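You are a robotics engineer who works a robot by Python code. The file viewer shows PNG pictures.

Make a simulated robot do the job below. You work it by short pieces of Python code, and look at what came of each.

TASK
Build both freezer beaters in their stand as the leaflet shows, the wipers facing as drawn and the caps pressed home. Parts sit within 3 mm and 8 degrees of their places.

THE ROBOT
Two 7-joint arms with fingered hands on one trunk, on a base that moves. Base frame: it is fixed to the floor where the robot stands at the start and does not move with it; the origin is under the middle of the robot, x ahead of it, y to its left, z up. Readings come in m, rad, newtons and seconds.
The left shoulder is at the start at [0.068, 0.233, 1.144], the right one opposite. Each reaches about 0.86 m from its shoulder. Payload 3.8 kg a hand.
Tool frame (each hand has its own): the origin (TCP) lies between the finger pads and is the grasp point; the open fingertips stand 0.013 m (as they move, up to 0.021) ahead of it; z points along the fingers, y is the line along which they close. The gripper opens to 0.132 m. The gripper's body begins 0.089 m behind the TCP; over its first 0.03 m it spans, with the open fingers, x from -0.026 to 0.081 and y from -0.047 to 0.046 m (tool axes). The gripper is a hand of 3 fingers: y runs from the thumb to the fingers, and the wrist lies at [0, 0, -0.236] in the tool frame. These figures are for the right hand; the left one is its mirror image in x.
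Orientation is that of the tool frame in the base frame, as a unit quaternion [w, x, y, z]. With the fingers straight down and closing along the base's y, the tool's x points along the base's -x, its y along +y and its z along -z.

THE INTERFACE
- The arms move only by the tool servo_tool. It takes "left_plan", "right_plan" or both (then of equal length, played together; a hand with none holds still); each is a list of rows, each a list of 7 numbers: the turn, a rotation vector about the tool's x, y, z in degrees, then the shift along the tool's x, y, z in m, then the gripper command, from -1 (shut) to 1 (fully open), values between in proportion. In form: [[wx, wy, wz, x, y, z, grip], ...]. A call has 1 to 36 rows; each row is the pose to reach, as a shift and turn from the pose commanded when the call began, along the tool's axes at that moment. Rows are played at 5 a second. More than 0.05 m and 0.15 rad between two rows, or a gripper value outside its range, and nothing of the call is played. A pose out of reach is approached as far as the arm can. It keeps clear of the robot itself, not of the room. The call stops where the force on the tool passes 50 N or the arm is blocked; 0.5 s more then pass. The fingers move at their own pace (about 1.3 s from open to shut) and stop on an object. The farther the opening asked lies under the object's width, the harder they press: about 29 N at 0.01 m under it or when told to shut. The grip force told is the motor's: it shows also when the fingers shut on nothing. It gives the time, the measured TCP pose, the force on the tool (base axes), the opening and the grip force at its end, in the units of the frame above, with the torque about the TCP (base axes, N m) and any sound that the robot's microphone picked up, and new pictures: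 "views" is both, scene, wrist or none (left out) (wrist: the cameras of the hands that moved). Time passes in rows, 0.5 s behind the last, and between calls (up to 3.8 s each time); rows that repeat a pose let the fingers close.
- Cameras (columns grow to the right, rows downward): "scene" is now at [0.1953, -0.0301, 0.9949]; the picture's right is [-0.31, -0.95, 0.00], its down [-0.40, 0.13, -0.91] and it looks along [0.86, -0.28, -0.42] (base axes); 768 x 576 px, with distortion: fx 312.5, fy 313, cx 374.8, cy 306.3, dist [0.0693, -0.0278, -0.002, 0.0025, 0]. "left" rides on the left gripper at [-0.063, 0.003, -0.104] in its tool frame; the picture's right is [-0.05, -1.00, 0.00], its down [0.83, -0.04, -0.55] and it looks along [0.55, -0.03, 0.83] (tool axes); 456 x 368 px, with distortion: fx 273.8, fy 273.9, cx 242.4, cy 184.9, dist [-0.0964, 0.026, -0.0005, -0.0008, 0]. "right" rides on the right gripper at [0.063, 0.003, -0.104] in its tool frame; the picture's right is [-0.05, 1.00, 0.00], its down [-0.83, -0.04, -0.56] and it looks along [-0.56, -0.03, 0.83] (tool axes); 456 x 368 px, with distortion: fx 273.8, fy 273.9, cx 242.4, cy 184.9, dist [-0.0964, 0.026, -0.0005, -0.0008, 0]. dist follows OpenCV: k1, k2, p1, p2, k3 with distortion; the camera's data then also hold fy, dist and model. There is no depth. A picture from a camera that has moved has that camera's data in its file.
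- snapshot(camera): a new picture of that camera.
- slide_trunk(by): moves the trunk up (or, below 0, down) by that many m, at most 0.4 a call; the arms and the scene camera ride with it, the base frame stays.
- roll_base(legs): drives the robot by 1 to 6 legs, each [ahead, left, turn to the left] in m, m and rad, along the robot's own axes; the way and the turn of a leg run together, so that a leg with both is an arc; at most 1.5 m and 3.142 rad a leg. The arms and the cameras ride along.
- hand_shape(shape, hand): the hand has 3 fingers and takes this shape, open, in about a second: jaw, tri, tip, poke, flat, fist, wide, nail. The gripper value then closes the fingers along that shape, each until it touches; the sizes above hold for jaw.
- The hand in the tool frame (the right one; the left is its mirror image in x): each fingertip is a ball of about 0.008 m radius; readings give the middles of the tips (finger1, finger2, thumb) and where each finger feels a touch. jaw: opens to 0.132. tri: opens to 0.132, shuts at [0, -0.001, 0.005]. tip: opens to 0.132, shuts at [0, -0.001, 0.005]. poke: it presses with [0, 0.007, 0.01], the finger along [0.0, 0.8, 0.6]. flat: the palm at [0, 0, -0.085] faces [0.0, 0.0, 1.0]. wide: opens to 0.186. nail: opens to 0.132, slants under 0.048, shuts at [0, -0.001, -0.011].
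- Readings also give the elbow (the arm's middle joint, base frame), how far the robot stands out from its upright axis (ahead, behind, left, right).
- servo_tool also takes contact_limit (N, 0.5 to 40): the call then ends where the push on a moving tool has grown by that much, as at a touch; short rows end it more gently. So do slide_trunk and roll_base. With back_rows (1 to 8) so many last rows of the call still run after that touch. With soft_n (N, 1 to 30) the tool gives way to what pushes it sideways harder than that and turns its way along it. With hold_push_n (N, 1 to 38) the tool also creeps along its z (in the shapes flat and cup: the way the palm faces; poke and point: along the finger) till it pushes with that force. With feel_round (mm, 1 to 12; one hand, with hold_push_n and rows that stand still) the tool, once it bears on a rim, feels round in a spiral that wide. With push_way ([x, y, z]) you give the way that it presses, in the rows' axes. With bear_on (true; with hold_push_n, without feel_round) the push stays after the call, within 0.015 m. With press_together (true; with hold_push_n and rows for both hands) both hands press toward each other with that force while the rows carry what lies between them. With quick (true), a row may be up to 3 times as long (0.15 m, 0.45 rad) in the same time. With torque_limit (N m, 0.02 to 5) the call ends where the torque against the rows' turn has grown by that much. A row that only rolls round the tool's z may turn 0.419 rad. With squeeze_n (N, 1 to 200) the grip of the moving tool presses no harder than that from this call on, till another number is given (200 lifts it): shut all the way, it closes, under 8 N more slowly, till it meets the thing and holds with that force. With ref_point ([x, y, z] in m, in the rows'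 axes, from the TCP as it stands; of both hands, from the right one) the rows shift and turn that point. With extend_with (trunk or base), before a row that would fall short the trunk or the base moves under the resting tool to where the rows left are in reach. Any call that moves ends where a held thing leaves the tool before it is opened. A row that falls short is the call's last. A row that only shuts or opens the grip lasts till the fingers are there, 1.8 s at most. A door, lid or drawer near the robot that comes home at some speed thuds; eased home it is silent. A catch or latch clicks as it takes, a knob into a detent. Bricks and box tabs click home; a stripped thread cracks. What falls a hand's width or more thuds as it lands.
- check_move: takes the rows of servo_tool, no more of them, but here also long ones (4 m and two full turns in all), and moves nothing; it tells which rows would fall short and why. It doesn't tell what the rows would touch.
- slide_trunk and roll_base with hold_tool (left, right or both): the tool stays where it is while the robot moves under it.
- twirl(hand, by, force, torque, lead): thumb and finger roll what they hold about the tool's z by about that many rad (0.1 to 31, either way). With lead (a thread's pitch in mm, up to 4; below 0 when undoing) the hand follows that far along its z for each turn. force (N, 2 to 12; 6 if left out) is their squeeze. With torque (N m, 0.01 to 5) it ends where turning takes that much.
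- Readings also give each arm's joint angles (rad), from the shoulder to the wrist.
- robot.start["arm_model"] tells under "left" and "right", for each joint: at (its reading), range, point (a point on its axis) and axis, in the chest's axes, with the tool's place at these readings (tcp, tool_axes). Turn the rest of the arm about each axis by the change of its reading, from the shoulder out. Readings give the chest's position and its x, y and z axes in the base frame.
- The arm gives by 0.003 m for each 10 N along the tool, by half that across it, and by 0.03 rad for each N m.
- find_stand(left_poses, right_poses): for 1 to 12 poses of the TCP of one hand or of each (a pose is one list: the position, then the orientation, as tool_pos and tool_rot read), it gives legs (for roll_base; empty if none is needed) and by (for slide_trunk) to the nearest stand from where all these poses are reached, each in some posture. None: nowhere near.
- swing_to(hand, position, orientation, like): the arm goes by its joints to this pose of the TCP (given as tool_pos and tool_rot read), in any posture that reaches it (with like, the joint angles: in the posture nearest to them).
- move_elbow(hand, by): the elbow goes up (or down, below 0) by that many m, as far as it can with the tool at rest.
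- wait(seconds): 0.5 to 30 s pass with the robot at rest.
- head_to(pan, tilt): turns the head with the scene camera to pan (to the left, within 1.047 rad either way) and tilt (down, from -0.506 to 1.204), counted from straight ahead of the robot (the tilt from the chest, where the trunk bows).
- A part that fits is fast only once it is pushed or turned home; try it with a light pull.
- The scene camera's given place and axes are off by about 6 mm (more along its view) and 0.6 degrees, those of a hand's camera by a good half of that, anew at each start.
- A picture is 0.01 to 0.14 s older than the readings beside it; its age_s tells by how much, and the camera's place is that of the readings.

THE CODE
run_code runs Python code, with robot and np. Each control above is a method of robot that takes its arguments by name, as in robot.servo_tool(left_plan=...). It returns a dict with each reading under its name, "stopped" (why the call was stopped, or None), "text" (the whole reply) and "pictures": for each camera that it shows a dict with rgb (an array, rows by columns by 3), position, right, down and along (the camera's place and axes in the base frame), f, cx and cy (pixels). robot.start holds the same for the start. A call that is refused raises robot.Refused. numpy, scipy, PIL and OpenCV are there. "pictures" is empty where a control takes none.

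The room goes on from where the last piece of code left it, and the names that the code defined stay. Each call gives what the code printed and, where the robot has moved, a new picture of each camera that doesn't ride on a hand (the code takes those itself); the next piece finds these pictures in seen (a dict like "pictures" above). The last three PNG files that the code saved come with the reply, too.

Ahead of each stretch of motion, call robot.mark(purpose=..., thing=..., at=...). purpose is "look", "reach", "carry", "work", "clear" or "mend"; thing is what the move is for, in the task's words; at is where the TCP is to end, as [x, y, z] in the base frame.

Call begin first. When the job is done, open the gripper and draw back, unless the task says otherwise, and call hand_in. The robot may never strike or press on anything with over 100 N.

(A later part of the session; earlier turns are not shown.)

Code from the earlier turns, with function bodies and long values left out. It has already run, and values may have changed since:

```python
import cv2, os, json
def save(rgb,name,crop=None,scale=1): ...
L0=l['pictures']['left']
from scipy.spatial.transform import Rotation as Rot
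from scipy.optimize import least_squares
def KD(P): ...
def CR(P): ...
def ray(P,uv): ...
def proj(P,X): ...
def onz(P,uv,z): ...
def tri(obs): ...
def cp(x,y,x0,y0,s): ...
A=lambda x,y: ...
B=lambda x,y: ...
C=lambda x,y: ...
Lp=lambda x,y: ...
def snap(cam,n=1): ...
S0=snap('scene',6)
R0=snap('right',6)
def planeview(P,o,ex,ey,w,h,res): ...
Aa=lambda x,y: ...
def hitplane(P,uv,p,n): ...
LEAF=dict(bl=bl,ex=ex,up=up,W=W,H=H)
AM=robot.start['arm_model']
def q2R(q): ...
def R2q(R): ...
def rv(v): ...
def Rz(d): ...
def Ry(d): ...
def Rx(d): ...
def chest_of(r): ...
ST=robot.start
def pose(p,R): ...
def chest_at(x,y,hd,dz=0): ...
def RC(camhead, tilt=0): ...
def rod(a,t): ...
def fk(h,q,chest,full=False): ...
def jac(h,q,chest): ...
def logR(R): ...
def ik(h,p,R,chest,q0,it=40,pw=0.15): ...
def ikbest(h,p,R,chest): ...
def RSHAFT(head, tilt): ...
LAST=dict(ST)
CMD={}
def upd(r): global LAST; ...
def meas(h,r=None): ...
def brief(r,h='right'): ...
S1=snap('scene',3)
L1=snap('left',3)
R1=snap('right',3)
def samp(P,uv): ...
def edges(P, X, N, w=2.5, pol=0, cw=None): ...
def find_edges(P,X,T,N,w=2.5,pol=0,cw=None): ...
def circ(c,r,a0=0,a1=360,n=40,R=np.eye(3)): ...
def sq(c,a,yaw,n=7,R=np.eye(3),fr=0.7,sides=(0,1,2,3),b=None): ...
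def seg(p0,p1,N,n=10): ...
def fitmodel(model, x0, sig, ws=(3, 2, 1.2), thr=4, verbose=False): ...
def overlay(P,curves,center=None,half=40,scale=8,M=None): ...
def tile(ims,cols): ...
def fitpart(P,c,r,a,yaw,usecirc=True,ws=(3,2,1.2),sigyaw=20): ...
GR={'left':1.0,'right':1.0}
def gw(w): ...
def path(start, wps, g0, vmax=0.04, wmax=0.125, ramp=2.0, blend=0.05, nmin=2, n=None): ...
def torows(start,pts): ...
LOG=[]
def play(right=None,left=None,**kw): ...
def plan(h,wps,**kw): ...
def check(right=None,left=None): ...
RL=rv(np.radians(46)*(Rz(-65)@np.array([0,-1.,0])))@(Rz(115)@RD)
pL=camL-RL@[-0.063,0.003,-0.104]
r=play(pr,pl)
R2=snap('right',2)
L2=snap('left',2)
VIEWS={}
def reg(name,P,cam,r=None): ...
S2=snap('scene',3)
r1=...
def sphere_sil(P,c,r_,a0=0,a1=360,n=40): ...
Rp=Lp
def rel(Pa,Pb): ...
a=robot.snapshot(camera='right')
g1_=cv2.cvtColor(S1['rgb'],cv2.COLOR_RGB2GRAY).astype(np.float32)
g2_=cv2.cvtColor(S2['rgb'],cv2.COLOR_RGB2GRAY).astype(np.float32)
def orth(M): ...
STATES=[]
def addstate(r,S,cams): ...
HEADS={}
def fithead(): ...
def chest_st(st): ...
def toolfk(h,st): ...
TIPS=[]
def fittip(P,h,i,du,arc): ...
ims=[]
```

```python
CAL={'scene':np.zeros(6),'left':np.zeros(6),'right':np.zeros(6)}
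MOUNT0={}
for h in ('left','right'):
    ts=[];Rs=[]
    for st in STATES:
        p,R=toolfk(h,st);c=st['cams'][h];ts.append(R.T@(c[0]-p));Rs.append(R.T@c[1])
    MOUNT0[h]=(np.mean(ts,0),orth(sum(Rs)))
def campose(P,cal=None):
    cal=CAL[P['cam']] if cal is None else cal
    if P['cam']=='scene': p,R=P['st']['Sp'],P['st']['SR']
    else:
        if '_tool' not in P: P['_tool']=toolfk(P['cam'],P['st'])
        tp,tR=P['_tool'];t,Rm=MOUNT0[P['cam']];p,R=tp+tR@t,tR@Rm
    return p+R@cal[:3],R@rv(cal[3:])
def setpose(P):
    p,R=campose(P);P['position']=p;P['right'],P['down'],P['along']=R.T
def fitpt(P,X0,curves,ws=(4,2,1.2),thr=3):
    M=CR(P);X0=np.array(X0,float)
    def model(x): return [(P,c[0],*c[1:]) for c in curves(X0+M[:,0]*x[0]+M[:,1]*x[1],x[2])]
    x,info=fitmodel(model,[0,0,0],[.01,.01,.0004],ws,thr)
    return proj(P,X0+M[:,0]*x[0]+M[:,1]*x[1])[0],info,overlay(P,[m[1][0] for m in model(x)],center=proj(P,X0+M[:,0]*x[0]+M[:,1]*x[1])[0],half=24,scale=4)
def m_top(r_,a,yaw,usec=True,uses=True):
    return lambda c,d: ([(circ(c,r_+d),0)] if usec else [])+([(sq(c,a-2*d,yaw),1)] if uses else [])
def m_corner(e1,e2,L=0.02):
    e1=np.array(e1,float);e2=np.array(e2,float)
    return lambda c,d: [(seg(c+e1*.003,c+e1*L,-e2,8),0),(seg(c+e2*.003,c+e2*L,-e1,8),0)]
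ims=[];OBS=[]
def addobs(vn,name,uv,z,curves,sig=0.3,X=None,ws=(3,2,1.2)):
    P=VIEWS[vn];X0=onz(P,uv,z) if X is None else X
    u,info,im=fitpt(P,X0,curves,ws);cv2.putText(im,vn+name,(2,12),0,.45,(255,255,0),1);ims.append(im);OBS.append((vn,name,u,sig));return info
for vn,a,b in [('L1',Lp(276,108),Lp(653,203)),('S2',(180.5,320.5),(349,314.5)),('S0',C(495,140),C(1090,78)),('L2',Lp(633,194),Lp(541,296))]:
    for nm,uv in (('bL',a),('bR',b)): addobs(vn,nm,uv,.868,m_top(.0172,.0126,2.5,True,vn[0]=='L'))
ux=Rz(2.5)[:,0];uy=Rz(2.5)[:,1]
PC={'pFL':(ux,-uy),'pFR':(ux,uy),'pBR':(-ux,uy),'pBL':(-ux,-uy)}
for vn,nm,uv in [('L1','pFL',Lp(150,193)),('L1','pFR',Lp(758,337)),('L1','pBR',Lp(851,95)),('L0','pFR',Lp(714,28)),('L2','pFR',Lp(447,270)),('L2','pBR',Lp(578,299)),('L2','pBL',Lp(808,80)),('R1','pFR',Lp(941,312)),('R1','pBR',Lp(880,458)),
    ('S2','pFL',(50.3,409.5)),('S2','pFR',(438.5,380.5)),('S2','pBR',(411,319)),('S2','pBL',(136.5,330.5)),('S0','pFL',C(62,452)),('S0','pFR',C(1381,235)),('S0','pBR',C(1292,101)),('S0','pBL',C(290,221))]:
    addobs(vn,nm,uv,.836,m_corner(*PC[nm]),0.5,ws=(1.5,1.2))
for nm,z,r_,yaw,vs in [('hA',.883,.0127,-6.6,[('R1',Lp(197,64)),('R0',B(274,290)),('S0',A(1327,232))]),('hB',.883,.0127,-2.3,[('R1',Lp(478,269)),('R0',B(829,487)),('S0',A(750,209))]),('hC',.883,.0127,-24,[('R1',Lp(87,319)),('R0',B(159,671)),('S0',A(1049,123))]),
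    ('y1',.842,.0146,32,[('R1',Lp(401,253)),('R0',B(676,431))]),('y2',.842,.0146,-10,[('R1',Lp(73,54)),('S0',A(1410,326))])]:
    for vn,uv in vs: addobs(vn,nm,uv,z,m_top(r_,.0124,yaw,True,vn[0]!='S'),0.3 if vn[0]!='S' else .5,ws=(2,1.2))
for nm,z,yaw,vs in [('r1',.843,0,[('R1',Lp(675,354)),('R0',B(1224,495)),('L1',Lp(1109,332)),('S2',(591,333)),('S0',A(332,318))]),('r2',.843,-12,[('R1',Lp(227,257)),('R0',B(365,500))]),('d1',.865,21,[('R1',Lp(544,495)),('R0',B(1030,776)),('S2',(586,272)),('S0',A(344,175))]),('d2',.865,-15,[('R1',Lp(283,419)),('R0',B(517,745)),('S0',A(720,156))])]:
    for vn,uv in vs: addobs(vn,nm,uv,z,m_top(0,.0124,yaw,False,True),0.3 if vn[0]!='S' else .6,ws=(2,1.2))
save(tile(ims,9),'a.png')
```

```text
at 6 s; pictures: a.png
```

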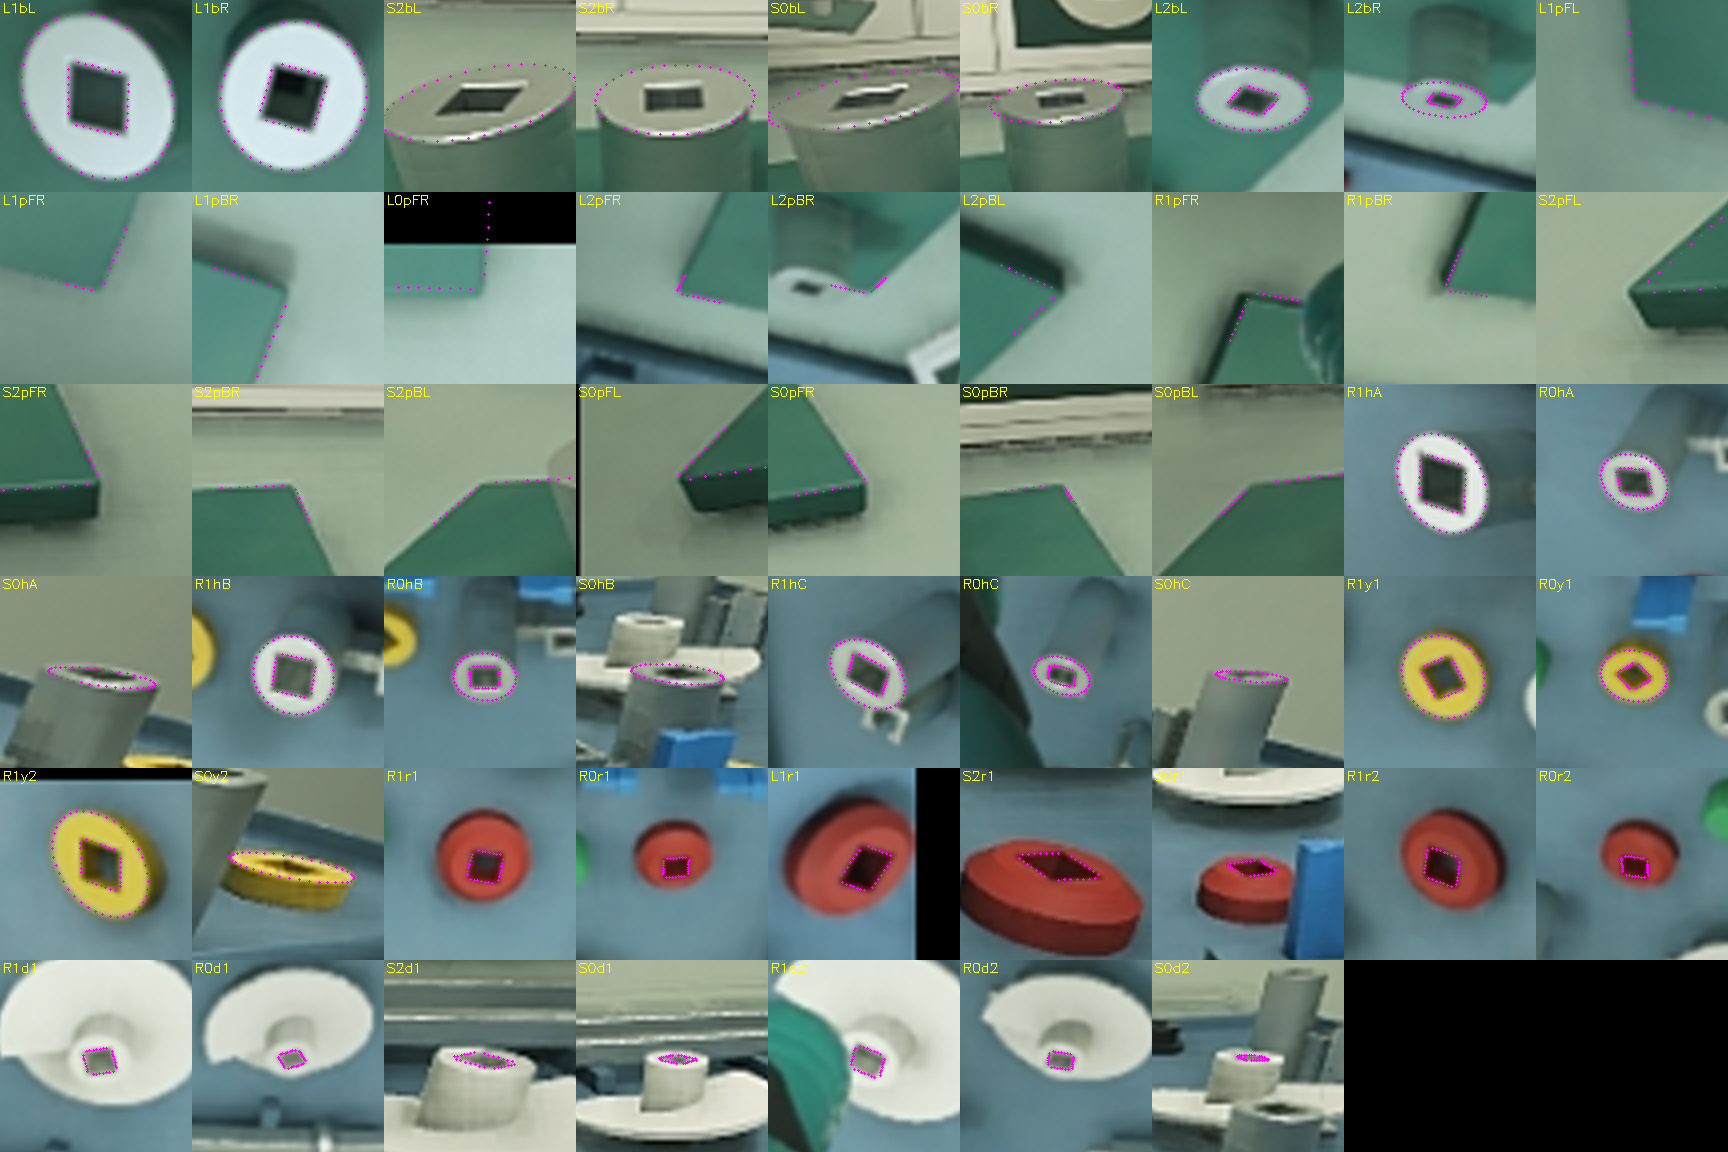

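```python
OBS=[o for o in OBS if (o[0],o[1]) not in [('L0','pFR'),('L2','pBL'),('S2','pFL')]]
ims=[]
addobs('S2','pFL',(48.7,409.7),.836,m_corner(*PC['pFL']),0.5,ws=(2,1.2))
addobs('L2','pBL',(324.5,32.5),.836,m_corner(*PC['pBL']),0.5,ws=(2,1.2))
ln=np.cross(LEAF['ex'],LEAF['up']);e_,u_=LEAF['ex'],LEAF['up']
for vn,nm,uv,cv_ in [('S2','lTL',(156.5,76),(e_,-u_)),('S2','lTR',(464,78.5),(-e_,-u_)),('S0','lTL',Aa(36,30),(e_,-u_)),('S0','lTR',Aa(1220,98),(-e_,-u_)),('L2','lTR',Lp(720,618),(-e_,-u_))]:
    addobs(vn,nm,uv,0,m_corner(*cv_,L=.012),0.4,X=hitplane(VIEWS[vn],uv,LEAF['bl'],ln),ws=(2,1.2))
Rl=np.array([e_,u_,ln]).T
for vn,a,b in [('S2',(368.7,265.3),(423.7,265.3)),('S0',Aa(973,710),Aa(1158,700)),('L2',Lp(704,346),Lp(652,369)),('R1',Lp(893,596),Lp(805,578))]:
    for nm,uv in (('lc1',a),('lc2',b)):
        addobs(vn,nm,uv,0,lambda c,d:[(circ(c,.0238+d,R=Rl),-1)],0.3,X=hitplane(VIEWS[vn],uv,LEAF['bl'],ln))
addobs('R0','lc2',Lp(886,693),0,lambda c,d:[(circ(c,.0238+d,R=Rl),-1)],0.3,X=hitplane(R0,Lp(886,693),LEAF['bl'],ln))
save(tile(ims,8),'a.png')
def bundle(verbose=True):
    names=sorted(set(o[1] for o in OBS if sum(p[1]==o[1] for p in OBS)>1))
    ob=[o for o in OBS if o[1] in names]
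    X0=np.array([tri([(VIEWS[o[0]],o[2]) for o in ob if o[1]==n])[0] for n in names])
    vns=sorted(set(o[0] for o in ob));cams=['scene','left','right'];hv=[v for v in vns if VIEWS[v]['cam']!='scene']
    sg=np.r_[[.005,.005,.008,.01,.01,.01],[.0035]*3,[.006]*3,[.0035]*3,[.006]*3]
    def res(x,det=False):
        cal={c:x[6*i:6*i+6]*sg[6*i:6*i+6] for i,c in enumerate(cams)};X=X0+x[18:18+3*len(names)].reshape(-1,3)*.01;dv=x[18+3*len(names):].reshape(-1,6)
        out=[];lab=[]
        for v in vns:
            P=VIEWS[v];p,R=campose(P,cal[P['cam']])
            if v in hv: d=dv[hv.index(v)];p=p+d[:3]*.0004;R=R@rv(d[3:]*.0007)
            K,D=KD(P);os_=[o for o in ob if o[0]==v]
            uv=cv2.projectPoints((X[[names.index(o[1]) for o in os_]]-p)@R,np.zeros(3),np.zeros(3),K,D)[0][:,0]
            out.append(((uv-np.array([o[2] for o in os_]))/np.array([o[3] for o in os_])[:,None]).ravel());lab+=[(v,o[1]) for o in os_]
        for v,t,uv in TIPS:
            P=VIEWS[v];tm,Rm=MOUNT0[P['cam']];c=cal[P['cam']];K,D=KD(P)
            out.append((cv2.projectPoints(((t-(tm+Rm@c[:3]))@(Rm@rv(c[3:])))[None],np.zeros(3),np.zeros(3),K,D)[0][0,0]-uv)/1.5);lab.append((v,'tip'))
        if det: return np.concatenate(out).reshape(-1,2),lab,cal,X
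        return np.concatenate(out+[x[:18],dv.ravel()])
    o=least_squares(res,np.r_[np.concatenate([CAL[c] for c in cams])/sg,np.zeros(3*len(names)+6*len(hv))],loss='soft_l1',max_nfev=25)
    rr,lab,cal,X=res(o.x,True);sd=np.sqrt(np.diag(np.linalg.inv(o.jac.T@o.jac)))
    CAL.update(cal)
    for P in VIEWS.values(): setpose(P)
    for i,c in enumerate(cams): print(c,np.round(cal[c][:3]*1e3,1),np.round(np.degrees(cal[c][3:]),2),'sd',np.round(sd[6*i:6*i+3]*sg[6*i:6*i+3]*1e3,1),np.round(np.degrees(sd[6*i+3:6*i+6]*sg[6*i+3:6*i+6]),2))
    print('rms',np.sqrt((rr**2).mean()),[(l,np.round(x,1).tolist()) for l,x in zip(lab,rr) if np.abs(x).max()>2])
    PT.update(dict(zip(names,X)))
    if verbose:
        for n,x in zip(names,X): print(n,x,end='; ')
        print()
PT={}
bundle()
print(np.linalg.norm(PT['bL']-PT['bR']),np.linalg.norm(PT['pFL']-PT['pFR']),np.linalg.norm(PT['pBR']-PT['pFR']))
```

```text
scene [1.  1.2 3.3] [-0.45  0.11 -0.31] sd [0.8 0.8 0.7] [0.13 0.1  0.09]
left [-0.7 -1.  -2.9] [-0.09 -0.14  0.17] sd [0.7 0.6 0.8] [0.12 0.13 0.12]
right [-0.7  5.4 -0.7] [ 0.07 -0.15  0.05] sd [0.6 0.5 0.8] [0.13 0.14 0.15]
rms 0.6622735265542784 [(('R1', 'pFR'), [-0.8, 2.6]), (('S0', 'bR'), [2.0, -0.5]), (('R0', 'tip'), [-0.5, 4.2])]
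bL [0.545  0.1045 0.8671]; bR [ 0.5515 -0.0353  0.8672]; d1 [ 0.6634 -0.3296  0.861 ]; d2 [ 0.6378 -0.5013  0.8611]; hA [ 0.4387 -0.5232  0.8796]; hB [ 0.5126 -0.3847  0.8798]; hC [ 0.5784 -0.6008  0.8799]; lTL [0.847  0.2196 1.0847]; lTR [ 0.8223 -0.1966  1.0862]; lc1 [ 0.7038 -0.0606  0.8645]; lc2 [ 0.6981 -0.1337  0.8646]; pBL [0.5971 0.1765 0.8314]; pBR [ 0.609  -0.1026  0.8321]; pFL [0.4872 0.1723 0.8311]; pFR [ 0.4994 -0.1076  0.8318]; r1 [ 0.5587 -0.2664  0.8391]; r2 [ 0.5464 -0.5373  0.8395]; y1 [ 0.5264 -0.4354  0.8352]; y2 [ 0.4495 -0.6114  0.8355]; 
0.14001251058097935 0.2801520359883444 0.10966944330100226
at 6 s; pictures: a.png
```

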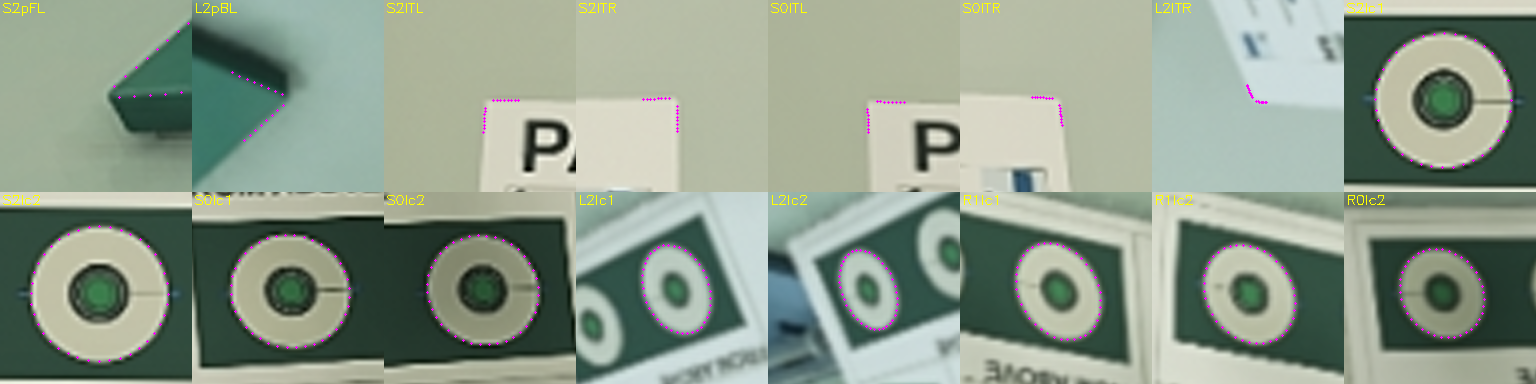

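```python
def box_sil(P,c,R,w,s0,s1,n=12):
    # long square bar along R[:,2] through c: its two outline edges in view P
    out=[];mid=np.array(c)+R[:,2]*(s0+s1)/2;v=mid-P['position'];nn=np.cross(R[:,2],v);nn/=np.linalg.norm(nn)
    cs=[R[:,0]*a*w/2+R[:,1]*b*w/2 for a in(-1,1) for b in(-1,1)]
    vp=v-R[:,2]*(v@R[:,2]);k=[(x@nn)/((vp+x)@vp) for x in cs]
    for i,sg in ((int(np.argmin(k)),-1),(int(np.argmax(k)),1)):
        out.append(seg(c+cs[i]+R[:,2]*s0,c+cs[i]+R[:,2]*s1,nn*sg,n))
    return out
def shaftR(yaw): return Rz(yaw)@np.array([[0,0,1.],[0,-1,0],[1,0,0]])
for nm,obs in {'tip1':[(R0,B(558,888)),(R1,Lp(289,525)),(S0,A(570,150)),(S2,(667,265))],'end1':[(R0,B(1178,912)),(R1,Lp(599,602)),(S0,A(130,174)),(S2,(502,264.5)),(R2,Lp(611,534))],'tip2':[(R0,B(566,961)),(R1,Lp(286,573)),(S0,A(520,130))],'end2':[(R0,B(1160,985)),(R1,Lp(581,641)),(S0,A(104,152))],'col1':[(R0,B(1080,910)),(R1,Lp(553,591)),(S0,A(208,167)),(R2,Lp(604,468))]}.items(): print(nm,*tri(obs))
SH={}
for nm,c0 in (('s1',[0.768,-0.2755,0.842]),('s2',[0.812,-0.281,0.842])):
    def model(x):
        R=shaftR(x[2]);c=np.array([x[0],c0[1],x[1]]);o=[]
        for P,rngs in ((R2,[(.09,.145),(.175,.19)] if nm=='s1' else [(.11,.145),(.175,.19)]),(R1,[(.085,.145),(.17,.21)]),(R0,[(.085,.145),(.17,.21)])):
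            for a,b in rngs: o+=[(P,e,0) for e in box_sil(P,c,R,x[3],a,b,8)]
        return o
    x,info=fitmodel(model,[c0[0],c0[2],-96.5,.0118],[.01,.01,3,.001],ws=(5,3,1.5,1.2));print(nm,x,info,fitmodel.sd);SH[nm]=(np.array([x[0],c0[1],x[1]]),x[2])
    ims=[overlay(P,[m[1][0] for m in model(x) if m[0] is P],half=70,scale=4) for P in (R2,R1,R0)];save(tile(ims,3),nm+'.png')
```

```text
tip1 [ 0.7413 -0.5107  0.8423] [array([-0. , -0.5]), array([-0.2,  0.2]), array([-0.2, -0.2]), array([-0.1, -0.2])]
end1 [ 0.7674 -0.2731  0.8435] [array([ 0. , -0.5]), array([ 0.1, -1.2]), array([-0.5, -0.9]), array([-0.4, -1.9]), array([-0.5, -2.3])]
tip2 [ 0.7897 -0.5165  0.843 ] [array([ 0. , -0.2]), array([-0.3, -0.2]), array([-0.4, -0.3])]
end2 [ 0.8184 -0.2791  0.8424] [array([-0.3, -0.5]), array([-0.1, -0.2]), array([-0.6, -0.6])]
col1 [ 0.7628 -0.3116  0.8448] [array([-0.2, -0.1]), array([-0.8, -0.8]), array([-1.1, -0.7]), array([ 0.4, -0. ])]
s1 [  0.7666   0.8532 -96.663    0.0109] (0.18, 60, 96) [0.0002 0.0002 0.0712 0.0001]
s2 [  0.8148   0.844  -96.8422   0.0113] (0.13, 89, 96) [0.0002 0.0002 0.0795 0.0001]
at 6 s; pictures: s1.png, s2.png
```

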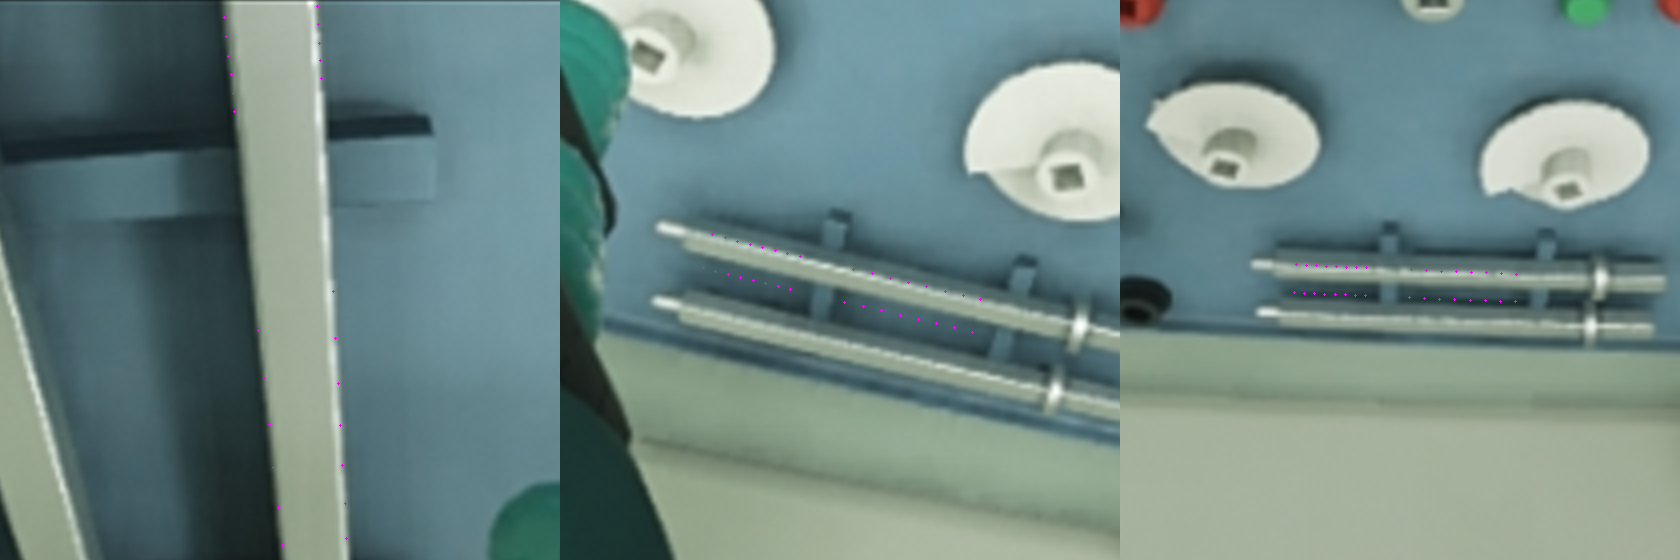

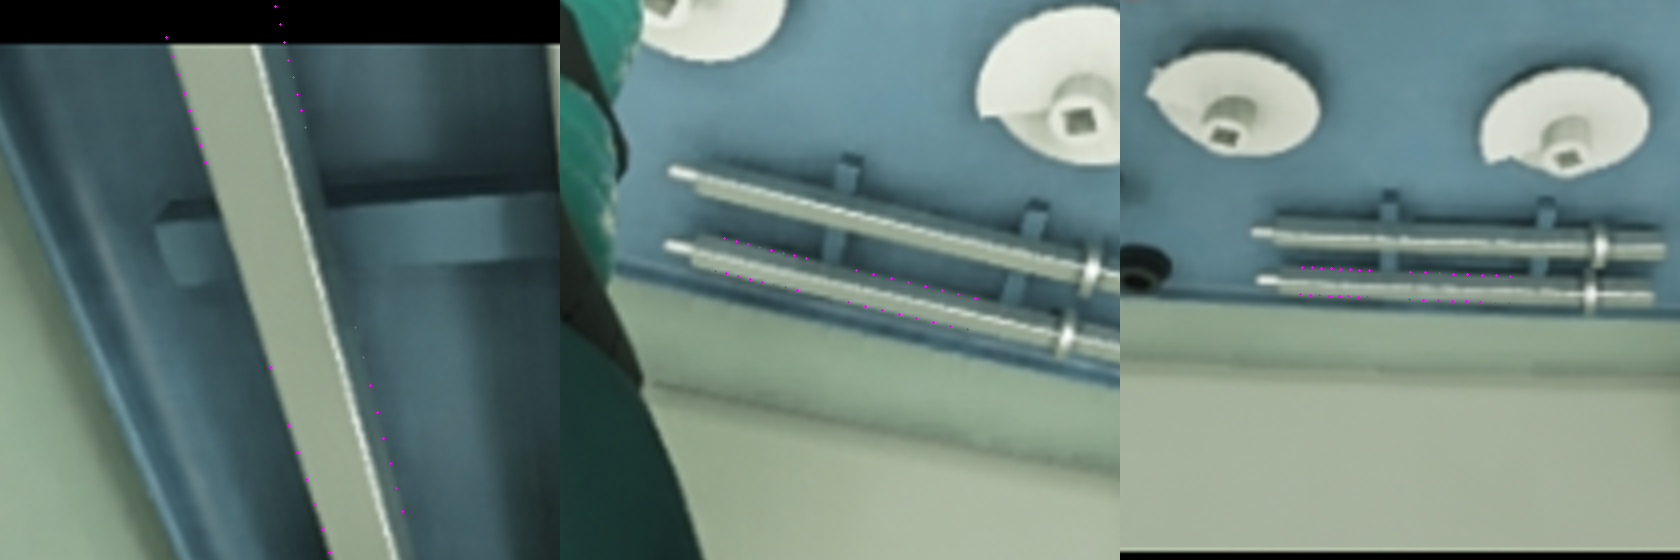

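```python
def model(x):
    R=shaftR(x[1]);c=np.array([x[0],-0.2755,0.8432]);return [(R2,e,0) for a,b in [(.06,.145),(.175,.19)] for e in box_sil(R2,c,R,x[2],a,b,10)]
x,info=fitmodel(model,[0.7677,-96.5,.0118],[.01,3,.001]);print(x,info);SH['s1']=(np.array([x[0],-0.2755,0.8432]),x[1])
d1=Rz(x[1])[:,0];e1=SH['s1'][0]+d1*((PT.get('end1',np.array([0.7674,-0.2731,0.8435]))-SH['s1'][0])@d1)
for uv in [(640,88),(640,128),(645,375),(645,400)]: print((onz(R2,Rp(*uv),.837)-e1)@d1,end=' ')
print((onz(R2,Rp(611,537),.849)-e1)@d1)
NV=[3]
def look(cams=('right',),r=None,n=1):
    r=r or LAST;k=NV[0];NV[0]+=1
    S=reg(f'S{k}',snap('scene',n),'scene',r);cs={h:reg(f"{h[0].upper()}{k}",snap(h,n),h,r) for h in cams}
    st=addstate(r,S,cs)
    if st['head'] not in HEADS: fithead()
    for P in [S]+list(cs.values()): setpose(P)
    global V,EST
    V={'S':S,**{h[0].upper():P for h,P in cs.items()}};EST={h:toolfk(h,st) for h in ('left','right')}
    return V
def play(right=None,left=None,cams=('right',),keep=False,**kw):
    plans={h:p for h,p in (('right',right),('left',left)) if p}
    n=max(len(p) for p in plans.values())
    for h in plans: plans[h]=list(plans[h])+[plans[h][-1]]*(n-len(plans[h]))
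    r=robot.servo_tool(**{h+'_plan':torows(CMD[h],p) for h,p in plans.items()},**kw);upd(r);look(cams)
    for h,p in plans.items():
        mp,mR=EST[h];tp,tR,g=p[-1];GR[h]=g
        ep=mp-tp;er=np.degrees(Rot.from_matrix(mR@tR.T).as_rotvec())
        LOG.append((h,tp,tR,r))
        print(V['S']['name'],h[0],'t',r['time_s'],'stop:',r['stopped'],'| pos',mp,'err',np.round(ep*1e3,1),np.round(er,2),'F',r[h+'_wrist_force'],'T',r[h+'_ft_torque'],'w',r[h+'_width'],'gf',r[h+'_grip_force'],'elb',np.round(r[h+'_elbow'],2),'q',np.round(r[h+'_joint angles'],2))
        CMD[h]=(tp,tR) if keep and not r['stopped'] else (mp,mR)
    extra=[l for l in r['text'].split('\n') if not any(l.startswith(k) for k in ('left_tool','left_wrist','left_ft','left_width','left_grip','left_shape','left_fingertips','left_joint','left_elbow','right_tool','right_wrist','right_ft','right_width','right_grip','right_shape','right_fingertips','right_joint','right_elbow','time_s','trunk travel','robot x','stands out','chest','head pan','left joints allow','right joints allow'))]
    if extra: print('  >>',' | '.join(extra))
    return r
def hold(pts,n,g=None):
    p,R,g0=pts[-1];return list(pts)+[(p,R,g0 if g is None else g)]*n
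look(('right',));CMD.update(EST)
Rg1=RC(x[1],15);g1=e1+d1*0.125-Rg1[:,2]*0.004;print(g1,CMD['right'][0])
robot.mark(purpose='reach',thing='near shaft',at=[float(v) for v in g1])
pr=plan('right',[(g1+[0,0,0.03],Rg1,gw(.030)),(g1+[0,0,0.001],Rg1,gw(.030))],vmax=.025)
r=play(pr)
print(r['right_fingertips'])
save(V['R']['rgb'],'r.png',None,2)
```

```text
[  0.7672 -96.692    0.0116] (0.16, 30, 40)
0.16503689547893283 0.155571427452415 0.07530067326857215 0.06405709812894186 0.0017285430073461009
[ 0.7528 -0.3983  0.8471] [ 0.7455 -0.4099  0.9183]
S4 r t 7.5 stop: None | pos [ 0.754  -0.3993  0.8496] err [ 1.2 -1.   1.5] [-0.04  0.01  0.15] F [-0.1, -0.7, -0.3] T [-0.01, 0.01, -0.01] w 0.0299 gf 0.1 elb [ 0.47 -0.43  1.2 ] q [-1.14  2.55  0.66  0.86 -0.29  1.09 -0.08]
[[0.0119, 0.0236, 0.0055], [-0.0118, 0.0244, 0.0057], [0.0002, -0.0252, 0.0037]]
at 7 s; pictures: scene, r.png
```

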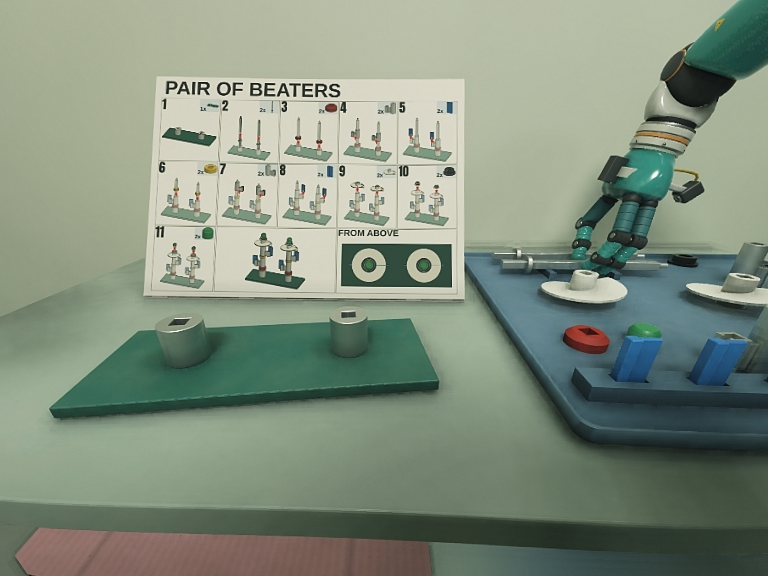

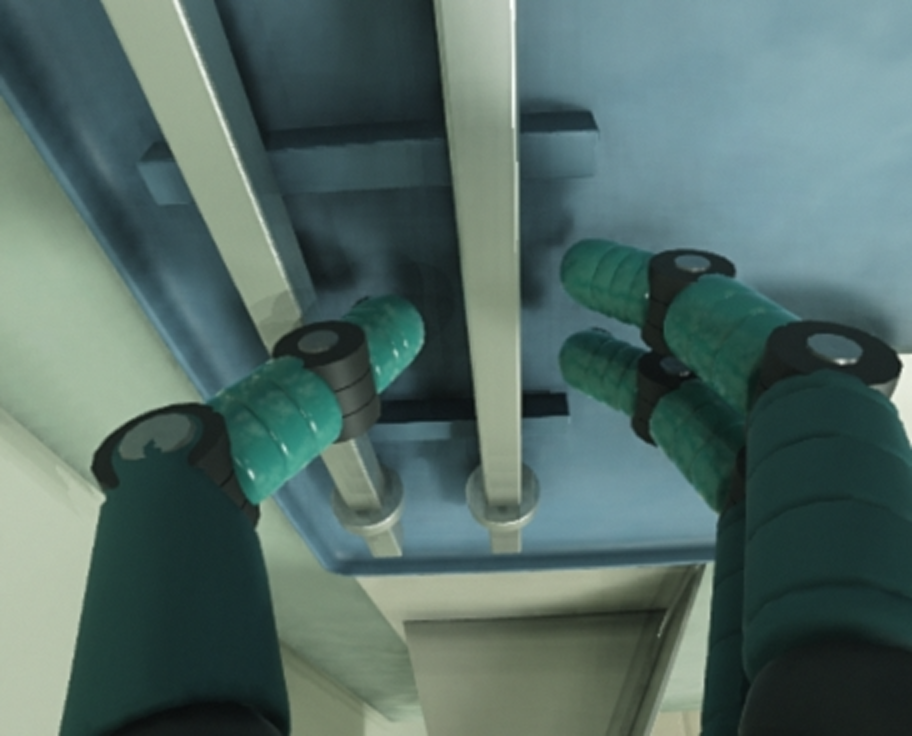

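```python
R4=V['R']
def model(x):
    R=shaftR(x[1]);c=np.array([x[0],-0.2755,x[3]]);return [(P,e,0) for P in (R2,R4) for a,b in [(.08,.145),(.172,.19)] for e in box_sil(P,c,R,x[2],a,b,10)]
x,info=fitmodel(model,[0.7672,-96.7,.0116,.8432],[.01,3,.001,.005]);print(x,info,fitmodel.sd)
r=play(hold(plan('right',[(g1,Rg1,None)],nmin=2),4,-1),squeeze_n=40)
print(r['right_fingertips'],[ (k,r[k]) for k in r if 'touch' in k or 'feel' in k])
save(V['R']['rgb'],'r.png',None,2)
```

```text
[  0.7674 -96.4953   0.0127   0.8332] (0.39, 66, 80) [0.0001 0.0411 0.0001 0.0012]
S5 r t 9.9 stop: None | pos [ 0.7528 -0.3982  0.8461] err [ 0.   0.1 -1. ] [-0.05  0.05  0.21] F [0.3, 0.1, 0.1] T [0.02, 0.0, 0.02] w 0.0083 gf 29.1 elb [ 0.47 -0.43  1.19] q [-1.14  2.55  0.66  0.87 -0.29  1.08 -0.08]
  >> left_mean force: [0.03, 0.06, -0.16] | right_mean force: [-0.54, 0.28, 0.57] | right_touch: [[0.0115, 0.0068, 0.0048], [-0.0119, 0.0061, 0.0048], [0.0, -0.0064, 0.0029]]
[[0.0115, 0.0104, 0.0044], [-0.0116, 0.0108, 0.0052], [-0.0001, -0.0119, 0.0028]] [('right_touch', [[0.0115, 0.0068, 0.0048], [-0.0119, 0.0061, 0.0048], [0.0, -0.0064, 0.0029]])]
at 10 s; pictures: scene, r.png
```

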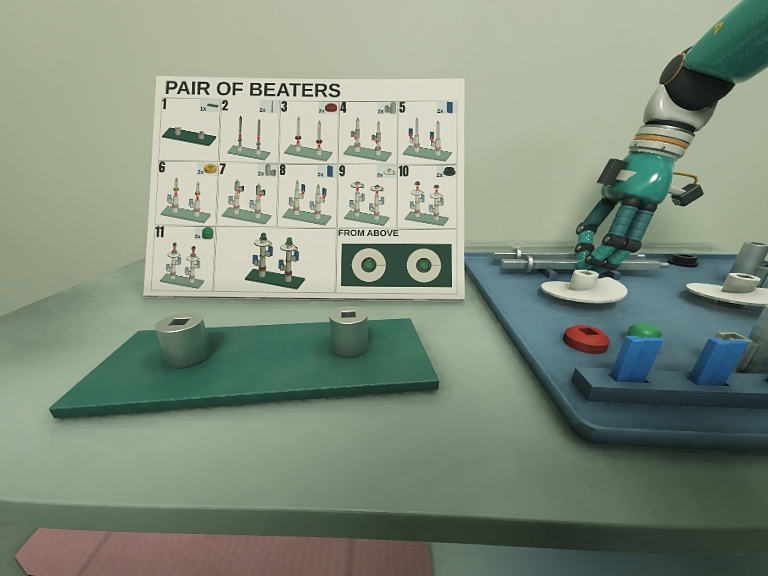

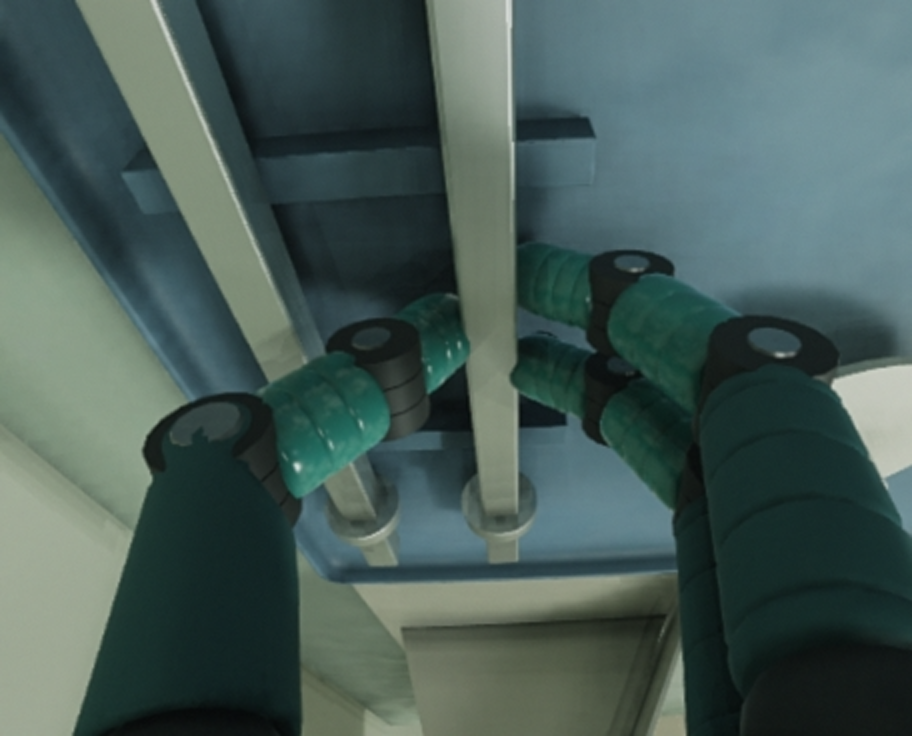

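```python
YAW=2.6
p,R=EST['right']
# shaft frame in the tool: origin at its lower end, z toward the pin
Rs=shaftR(-96.6);sh_t=R.T@(e1-p);sh_R=R.T@Rs;print(sh_t,sh_R)
def tool_for(pw,Rw,t,Rt): 
    R=Rw@Rt.T;return np.array(pw)-R@t,R
def upright(Rt,Rnom):
    Rw=Rnom@Rt;k=np.round((np.degrees(np.arctan2(Rw[1,0],Rw[0,0]))-YAW)/90);return Rz(YAW+90*k)
Rw=upright(sh_R,RSHAFT(92.6,15));pe,Re=tool_for(PT['bL']+[0,0,0.02],Rw,sh_t,sh_R);print(pe,Re)
wps=[(p+[-0.005,0,0.06],R,-1),([0.68,-0.30,1.02],RSHAFT(-20,78),-1),([0.59,-0.10,1.06],RSHAFT(55,42),-1),(pe+[0,0,0.03],Re,-1),(pe,Re,-1)]
pr=plan('right',wps,blend=0.09,vmax=.045,wmax=.135)
check(pr)
o=robot.check_move(right_plan=torows(CMD['right'],pr[:36]));print(o.keys())
q=np.array(LAST['right_joint angles']);ch=chest_st(STATES[-1])
for k,(pp,RR,g) in enumerate(pr):
    q,e,m=ik('right',pp,RR,ch,q,it=14,pw=0.05)
    if k%2==0 or k==len(pr)-1: print(k,pp,'low end',pp+RR@sh_t,'pin',pp+RR@(sh_t+sh_R[:,2]*.24),np.round(q,2),round(e*1e3),np.round(fk('right',q,ch,True)[2][3],2))
```

```text
[-0.121  -0.0004  0.0353] [[-0.258  -0.0018  0.9662]
 [ 0.0009  1.      0.002 ]
 [-0.9662  0.0014 -0.258 ]]
[0.5453 0.1017 1.0131] [[-0.0135  0.999  -0.0425]
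 [ 0.2576  0.0445  0.9652]
 [ 0.9662  0.002  -0.258 ]]
31 rows: right hand would fall short: row 29, 30, 31 (row 29: joint 1, 7 at its end (1 is at the shoulder); short by 0.008 m and 0.035 rad; another posture of the arm reaches the last pose; with extend_with the robot looks for a place from which the rows are in reach)
right fingertips at the last pose, as now bent (base frame): [[0.557, 0.111, 1.024], [0.557, 0.104, 1.001], [0.534, 0.105, 1.013]]
dict_keys(['stopped', 'text', 'right hand would fall short', 'right fingertips at the last pose, as now bent (base frame)', 'pictures'])
0 [ 0.7519 -0.3982  0.8571] low end [ 0.7666 -0.2731  0.8542] pin [ 0.739  -0.5115  0.8542] [-1.1   2.54  0.64  0.89 -0.3   1.09 -0.07] 0 [ 0.47 -0.43  1.2 ]
2 [ 0.741  -0.3881  0.9151] low end [ 0.7389 -0.2624  0.9068] pin [ 0.7435 -0.5021  0.9171] [-0.86  2.48  0.57  1.05 -0.45  1.13 -0.06] 0 [ 0.45 -0.44  1.24]
4 [ 0.7282 -0.3698  0.939 ] low end [ 0.6966 -0.2493  0.92  ] pin [ 0.7577 -0.4794  0.9508] [-0.71  2.45  0.56  1.21 -0.62  1.12 -0.13] 0 [ 0.44 -0.44  1.27]
6 [ 0.7156 -0.3516  0.9602] low end [ 0.6574 -0.2441  0.9297] pin [ 0.7696 -0.4496  0.9824] [-0.59  2.43  0.57  1.35 -0.78  1.13 -0.2 ] 0 [ 0.43 -0.45  1.28]
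8 [ 0.703  -0.3333  0.9813] low end [ 0.6227 -0.2457  0.9396] pin [ 0.7774 -0.4134  1.0139] [-0.49  2.41  0.59  1.48 -0.93  1.16 -0.27] 0 [ 0.42 -0.45  1.3 ]
10 [ 0.6903 -0.3146  1.0022] low end [ 0.5941 -0.2522  0.95  ] pin [ 0.7795 -0.3717  1.0445] [-0.4   2.38  0.63  1.61 -1.06  1.19 -0.35] 0 [ 0.41 -0.46  1.3 ]
12 [ 0.6759 -0.2889  1.0188] low end [ 0.5723 -0.2534  0.9564] pin [ 0.7722 -0.3214  1.0705] [-0.32  2.34  0.67  1.76 -1.18  1.18 -0.43] 0 [ 0.39 -0.47  1.31]
14 [ 0.6599 -0.2554  1.0289] low end [ 0.5582 -0.2432  0.9555] pin [ 0.7551 -0.2659  1.0909] [-0.26  2.27  0.71  1.93 -1.29  1.11 -0.49] 0 [ 0.38 -0.48  1.3 ]
16 [ 0.6435 -0.2189  1.0362] low end [ 0.5506 -0.2264  0.9514] pin [ 0.7311 -0.2108  1.1089] [-0.23  2.21  0.75  2.07 -1.38  1.01 -0.56] 0 [ 0.37 -0.5   1.29]
18 [ 0.6271 -0.1825  1.0435] low end [ 0.5485 -0.2065  0.948 ] pin [ 0.7018 -0.1585  1.1263] [-0.22  2.16  0.78  2.18 -1.46  0.89 -0.66] 0 [ 0.37 -0.51  1.29]
20 [ 0.6107 -0.1461  1.0508] low end [ 0.5508 -0.1824  0.946 ] pin [ 0.6682 -0.11    1.1425] [-0.23  2.14  0.8   2.25 -1.52  0.75 -0.79] 0 [ 0.37 -0.51  1.28]
22 [ 0.5944 -0.1038  1.0559] low end [ 0.5553 -0.145   0.9434] pin [ 0.6325 -0.0625  1.1552] [-0.27  2.16  0.81  2.29 -1.55  0.55 -0.94] 0 [ 0.37 -0.51  1.28]
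24 [ 0.5787 -0.0478  1.0553] low end [ 0.5572 -0.0827  0.9361] pin [ 0.6    -0.0115  1.1613] [-0.39  2.27  0.82  2.27 -1.57  0.25 -1.06] 0 [ 0.39 -0.48  1.29]
26 [0.5641 0.017  1.0502] low end [ 0.5542 -0.0031  0.9262] pin [0.5739 0.0406 1.1614] [-0.52  2.45  0.82  2.18 -1.69 -0.11 -1.05] 0 [ 0.42 -0.43  1.3 ]
28 [0.5495 0.0825 1.041 ] low end [0.5476 0.0799 0.915 ] pin [0.5511 0.0903 1.1548] [-0.97  2.57  1.22  2.   -2.14 -0.21 -0.84] 0 [ 0.47 -0.4   1.24]
30 [0.5453 0.1017 1.0131] low end [0.545  0.1045 0.8871] pin [0.545  0.1045 1.1271] [-1.15  2.57  1.35  1.99 -2.3  -0.23 -0.82] 27 [ 0.48 -0.41  1.21]
at 10 s; pictures: scene
```

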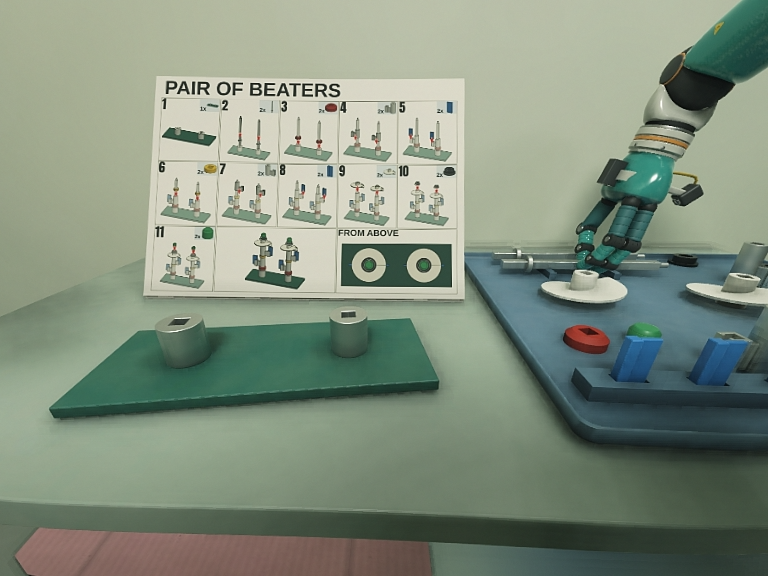

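```python
def sim(h,q,pts,ch,pw=0.0,show=0,extra=None):
    q=np.array(q,float);out=[];prev=fk(h,q,ch)
    for k,(pp,RR,g) in enumerate(pts):
        for t in (0.5,1):
            q,e,m=ik(h,prev[0]+(pp-prev[0])*t,orth(prev[1])@rv(t*logR(orth(prev[1]).T@RR)),ch,q,it=11 if pw else 4,pw=pw)
        prev=(pp,RR);el=fk(h,q,ch,True)[2][3];out.append((q.copy(),e,el))
        if show and (k%show==0 or k==len(pts)-1): print(k,np.round(pp,3),np.round(q,2),round(e*1e3),np.round(el,2))
    return out
first=path(meas('right',r1),[([0.746,-0.411,0.922],RC(-96.4,15),0)],1,n=18)
for pw in (0,0.02,0.1): print(pw,sim('right',ST['right_joint angles'],first,ch,pw)[-1])
first=path(meas('left',r1),[(pL,RL,0)],1,n=18)
print(sim('left',ST['left_joint angles'],first,ch,0)[-1],LAST['left_joint angles'])
def swivel(h,q,ch,dz):
    q=np.array(q,float);p,R,pts,_=fk(h,q,ch,True);z0=pts[3][2]
    for k in range(400):
        P,Rc,J=jac(h,q,ch);nv=np.linalg.svd(J)[2][-1]
        e0=fk(h,q,ch,True)[2][3][2];e1_=fk(h,q+nv*1e-3,ch,True)[2][3][2]
        if (e1_-e0)*dz<0: nv=-nv
        q,_,_=ik(h,p,R,ch,q+nv*.03,it=3,pw=0)
        if (fk(h,q,ch,True)[2][3][2]-z0)/dz>=1:break
    return q
for dz in (-.04,-.08):
    qq=swivel('right',LAST['right_joint angles'],ch,dz);print(dz,np.round(qq,2),fk('right',qq,ch,True)[2][3]);sim('right',qq,pr,ch,0,5)
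```

```text
0 (array([-0.9304,  2.4516,  0.627 ,  0.9362, -0.4089,  1.2028, -0.0133]), np.float64(5.417993935084421e-08), array([ 0.4531, -0.4458,  1.2332]))
0.02 (array([-0.9359,  2.4481,  0.6409,  0.9359, -0.4199,  1.2047, -0.0086]), np.float64(1.6476622377199301e-15), array([ 0.4528, -0.4467,  1.2325]))
0.1 (array([-0.9317,  2.4508,  0.6303,  0.9361, -0.4115,  1.2032, -0.0122]), np.float64(1.3632254873562506e-14), array([ 0.453, -0.446,  1.233]))
(array([ 1.5403,  1.8745, -1.1397,  2.0923, -0.6395,  0.9395,  0.5431]), np.float64(4.373540959596438e-11), array([0.0938, 0.4973, 1.2223])) [1.515, 1.876, -1.117, 2.087, -0.635, 0.941, 0.538]
-0.04 [-1.15  2.54  0.69  0.87 -0.32  1.08 -0.07] [ 0.4734 -0.4289  1.1934]
0 [ 0.752 -0.398  0.857] [-1.12  2.53  0.68  0.89 -0.33  1.09 -0.06] 0 [ 0.47 -0.43  1.2 ]
5 [ 0.722 -0.361  0.95 ] [-0.65  2.43  0.58  1.28 -0.72  1.13 -0.16] 0 [ 0.43 -0.44  1.27]
10 [ 0.69  -0.315  1.002] [-0.37  2.41  0.58  1.61 -1.03  1.16 -0.37] 0 [ 0.4  -0.45  1.31]
15 [ 0.652 -0.237  1.033] [-0.17  2.27  0.63  2.01 -1.31  1.02 -0.53] 0 [ 0.37 -0.49  1.31]
20 [ 0.611 -0.146  1.051] [-0.15  2.16  0.71  2.26 -1.5   0.72 -0.8 ] 0 [ 0.36 -0.51  1.29]
25 [ 0.571 -0.016  1.053] [-0.42  2.36  0.78  2.24 -1.57  0.05 -1.11] 0 [ 0.4  -0.46  1.3 ]
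30 [0.545 0.102 1.013] [-1.15  2.56  1.35  1.99 -2.3  -0.23 -0.81] 28 [ 0.48 -0.41  1.21]
-0.08 [-1.15  2.54  0.69  0.87 -0.32  1.08 -0.07] [ 0.4734 -0.4289  1.1934]
0 [ 0.752 -0.398  0.857] [-1.12  2.53  0.68  0.89 -0.33  1.09 -0.06] 0 [ 0.47 -0.43  1.2 ]
5 [ 0.722 -0.361  0.95 ] [-0.65  2.43  0.58  1.28 -0.72  1.13 -0.16] 0 [ 0.43 -0.44  1.27]
10 [ 0.69  -0.315  1.002] [-0.37  2.41  0.58  1.61 -1.03  1.16 -0.37] 0 [ 0.4  -0.45  1.31]
15 [ 0.652 -0.237  1.033] [-0.17  2.27  0.63  2.01 -1.31  1.02 -0.53] 0 [ 0.37 -0.49  1.31]
20 [ 0.611 -0.146  1.051] [-0.15  2.16  0.71  2.26 -1.5   0.72 -0.8 ] 0 [ 0.36 -0.51  1.29]
25 [ 0.571 -0.016  1.053] [-0.42  2.36  0.78  2.24 -1.57  0.05 -1.11] 0 [ 0.4  -0.46  1.3 ]
30 [0.545 0.102 1.013] [-1.15  2.56  1.35  1.99 -2.3  -0.23 -0.81] 28 [ 0.48 -0.41  1.21]
at 10 s; pictures: none, as the robot has not moved
```

```python
RG=np.array(AM['right']['range'])
def manifold(h,q,ch,step=.06,n=200):
    q=np.array(q,float);p,R=fk(h,q,ch);R=orth(R);rg=np.array(AM[h]['range']);sides=[]
    for sg in (1,-1):
        qq=q.copy();prev=None;o=[]
        for k in range(n):
            nv=np.linalg.svd(jac(h,qq,ch)[2])[2][-1]
            if prev is None: nv=nv*sg*np.sign(nv[0])
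            elif nv@prev<0: nv=-nv
            prev=nv;qn=qq+nv*step
            if (qn<rg[:,0]).any() or (qn>rg[:,1]).any():break
            qq,e,_=ik(h,p,R,ch,qn,it=2,pw=0);o.append(qq)
        sides.append(o)
    return sides[1][::-1]+[q]+sides[0]
def showman(q,every=8):
    M=manifold('right',q,ch)
    for i in sorted(set(list(range(0,len(M),every))+[len(M)-1])): print('  ',np.round(M[i],2),np.round(fk('right',M[i],ch,True)[2][3],2))
print('now');showman(LAST['right_joint angles'])
so=sim('right',LAST['right_joint angles'],pr,ch)
print('k=15');showman(so[15][0])
for nm,p_,R_ in [('shaftL',pe-[0,0,.05],Re),('Ltop',[0.545,0.105,1.1],RC(-45)),('Rtop',[0.55,-0.035,1.1],RC(-45))]:
    q,e,m=ikbest('right',p_,R_,ch);print(nm,e);showman(q,10)
```

```text
now
   [-1.14  2.55  0.66  0.87 -0.29  1.08 -0.08] [ 0.47 -0.43  1.19]
   [-1.13  2.56  0.62  0.87 -0.26  1.08 -0.1 ] [ 0.48 -0.42  1.2 ]
k=15
   [-1.15  2.15  1.76  1.98 -1.55  1.32 -0.49] [ 0.4  -0.51  1.23]
   [-0.83  2.15  1.41  1.98 -1.49  1.24 -0.49] [ 0.39 -0.51  1.25]
   [-0.52  2.18  1.06  1.99 -1.42  1.16 -0.5 ] [ 0.39 -0.5   1.27]
   [-0.23  2.24  0.72  2.   -1.33  1.05 -0.52] [ 0.38 -0.49  1.3 ]
   [ 0.    2.38  0.39  2.02 -1.19  0.89 -0.59] [ 0.36 -0.47  1.34]
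   [ 0.11  2.55  0.18  2.02 -0.99  0.71 -0.71] [ 0.35 -0.43  1.37]
shaftL 2.607399605677454e-16
   [ 0.84 -0.39  0.38  2.01 -2.31  1.88 -2.52] [ 0.31 -0.11  0.86]
   [ 0.76 -0.08  0.11  2.01 -2.08  1.59 -2.32] [ 0.34 -0.2   0.83]
   [ 0.76  0.27 -0.15  2.01 -1.89  1.25 -2.17] [ 0.38 -0.29  0.84]
   [ 0.85  0.61 -0.41  2.01 -1.73  0.89 -2.07] [ 0.43 -0.37  0.89]
   [ 1.03  0.88 -0.73  2.02 -1.57  0.54 -2.03] [ 0.47 -0.41  0.97]
   [ 1.28  1.05 -1.08  2.03 -1.34  0.25 -2.11] [ 0.5  -0.42  1.05]
   [ 1.45  1.1  -1.29  2.04 -0.96  0.12 -2.43] [ 0.51 -0.42  1.08]
   [ 1.51  1.11 -1.37  2.04 -0.53  0.08 -2.84] [ 0.52 -0.41  1.1 ]
   [ 1.53  1.12 -1.39  2.04 -0.4   0.08 -2.96] [ 0.52 -0.41  1.1 ]
Ltop 1.1188630228279524e-16
   [ 2.08  0.45 -0.91  1.31 -1.49  2.    0.82] [ 0.53 -0.17  1.21]
   [ 2.29  0.56 -1.29  1.31 -1.2   1.74  0.76] [ 0.51 -0.19  1.27]
   [ 2.52  0.58 -1.68  1.31 -0.9   1.52  0.63] [ 0.48 -0.19  1.33]
   [ 2.74  0.51 -2.05  1.31 -0.58  1.35  0.45] [ 0.43 -0.17  1.38]
   [ 2.91  0.37 -2.39  1.3  -0.22  1.26  0.21] [ 0.38 -0.14  1.4 ]
   [ 2.96  0.3  -2.52  1.3  -0.07  1.24  0.11] [ 0.36 -0.12  1.4 ]
Rtop 5.155369359468229e-16
   [ 1.97  0.88 -0.89  1.74 -1.3   1.98  0.86] [ 0.54 -0.31  1.21]
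   [ 2.24  1.   -1.29  1.75 -1.12  1.72  0.76] [ 0.51 -0.33  1.28]
   [ 2.53  1.02 -1.71  1.75 -0.95  1.5   0.62] [ 0.48 -0.33  1.34]
   [ 2.81  0.93 -2.11  1.74 -0.73  1.3   0.45] [ 0.43 -0.3   1.39]
   [ 2.96  0.82 -2.36  1.74 -0.54  1.19  0.28] [ 0.4  -0.28  1.42]
at 10 s; pictures: none, as the robot has not moved
```

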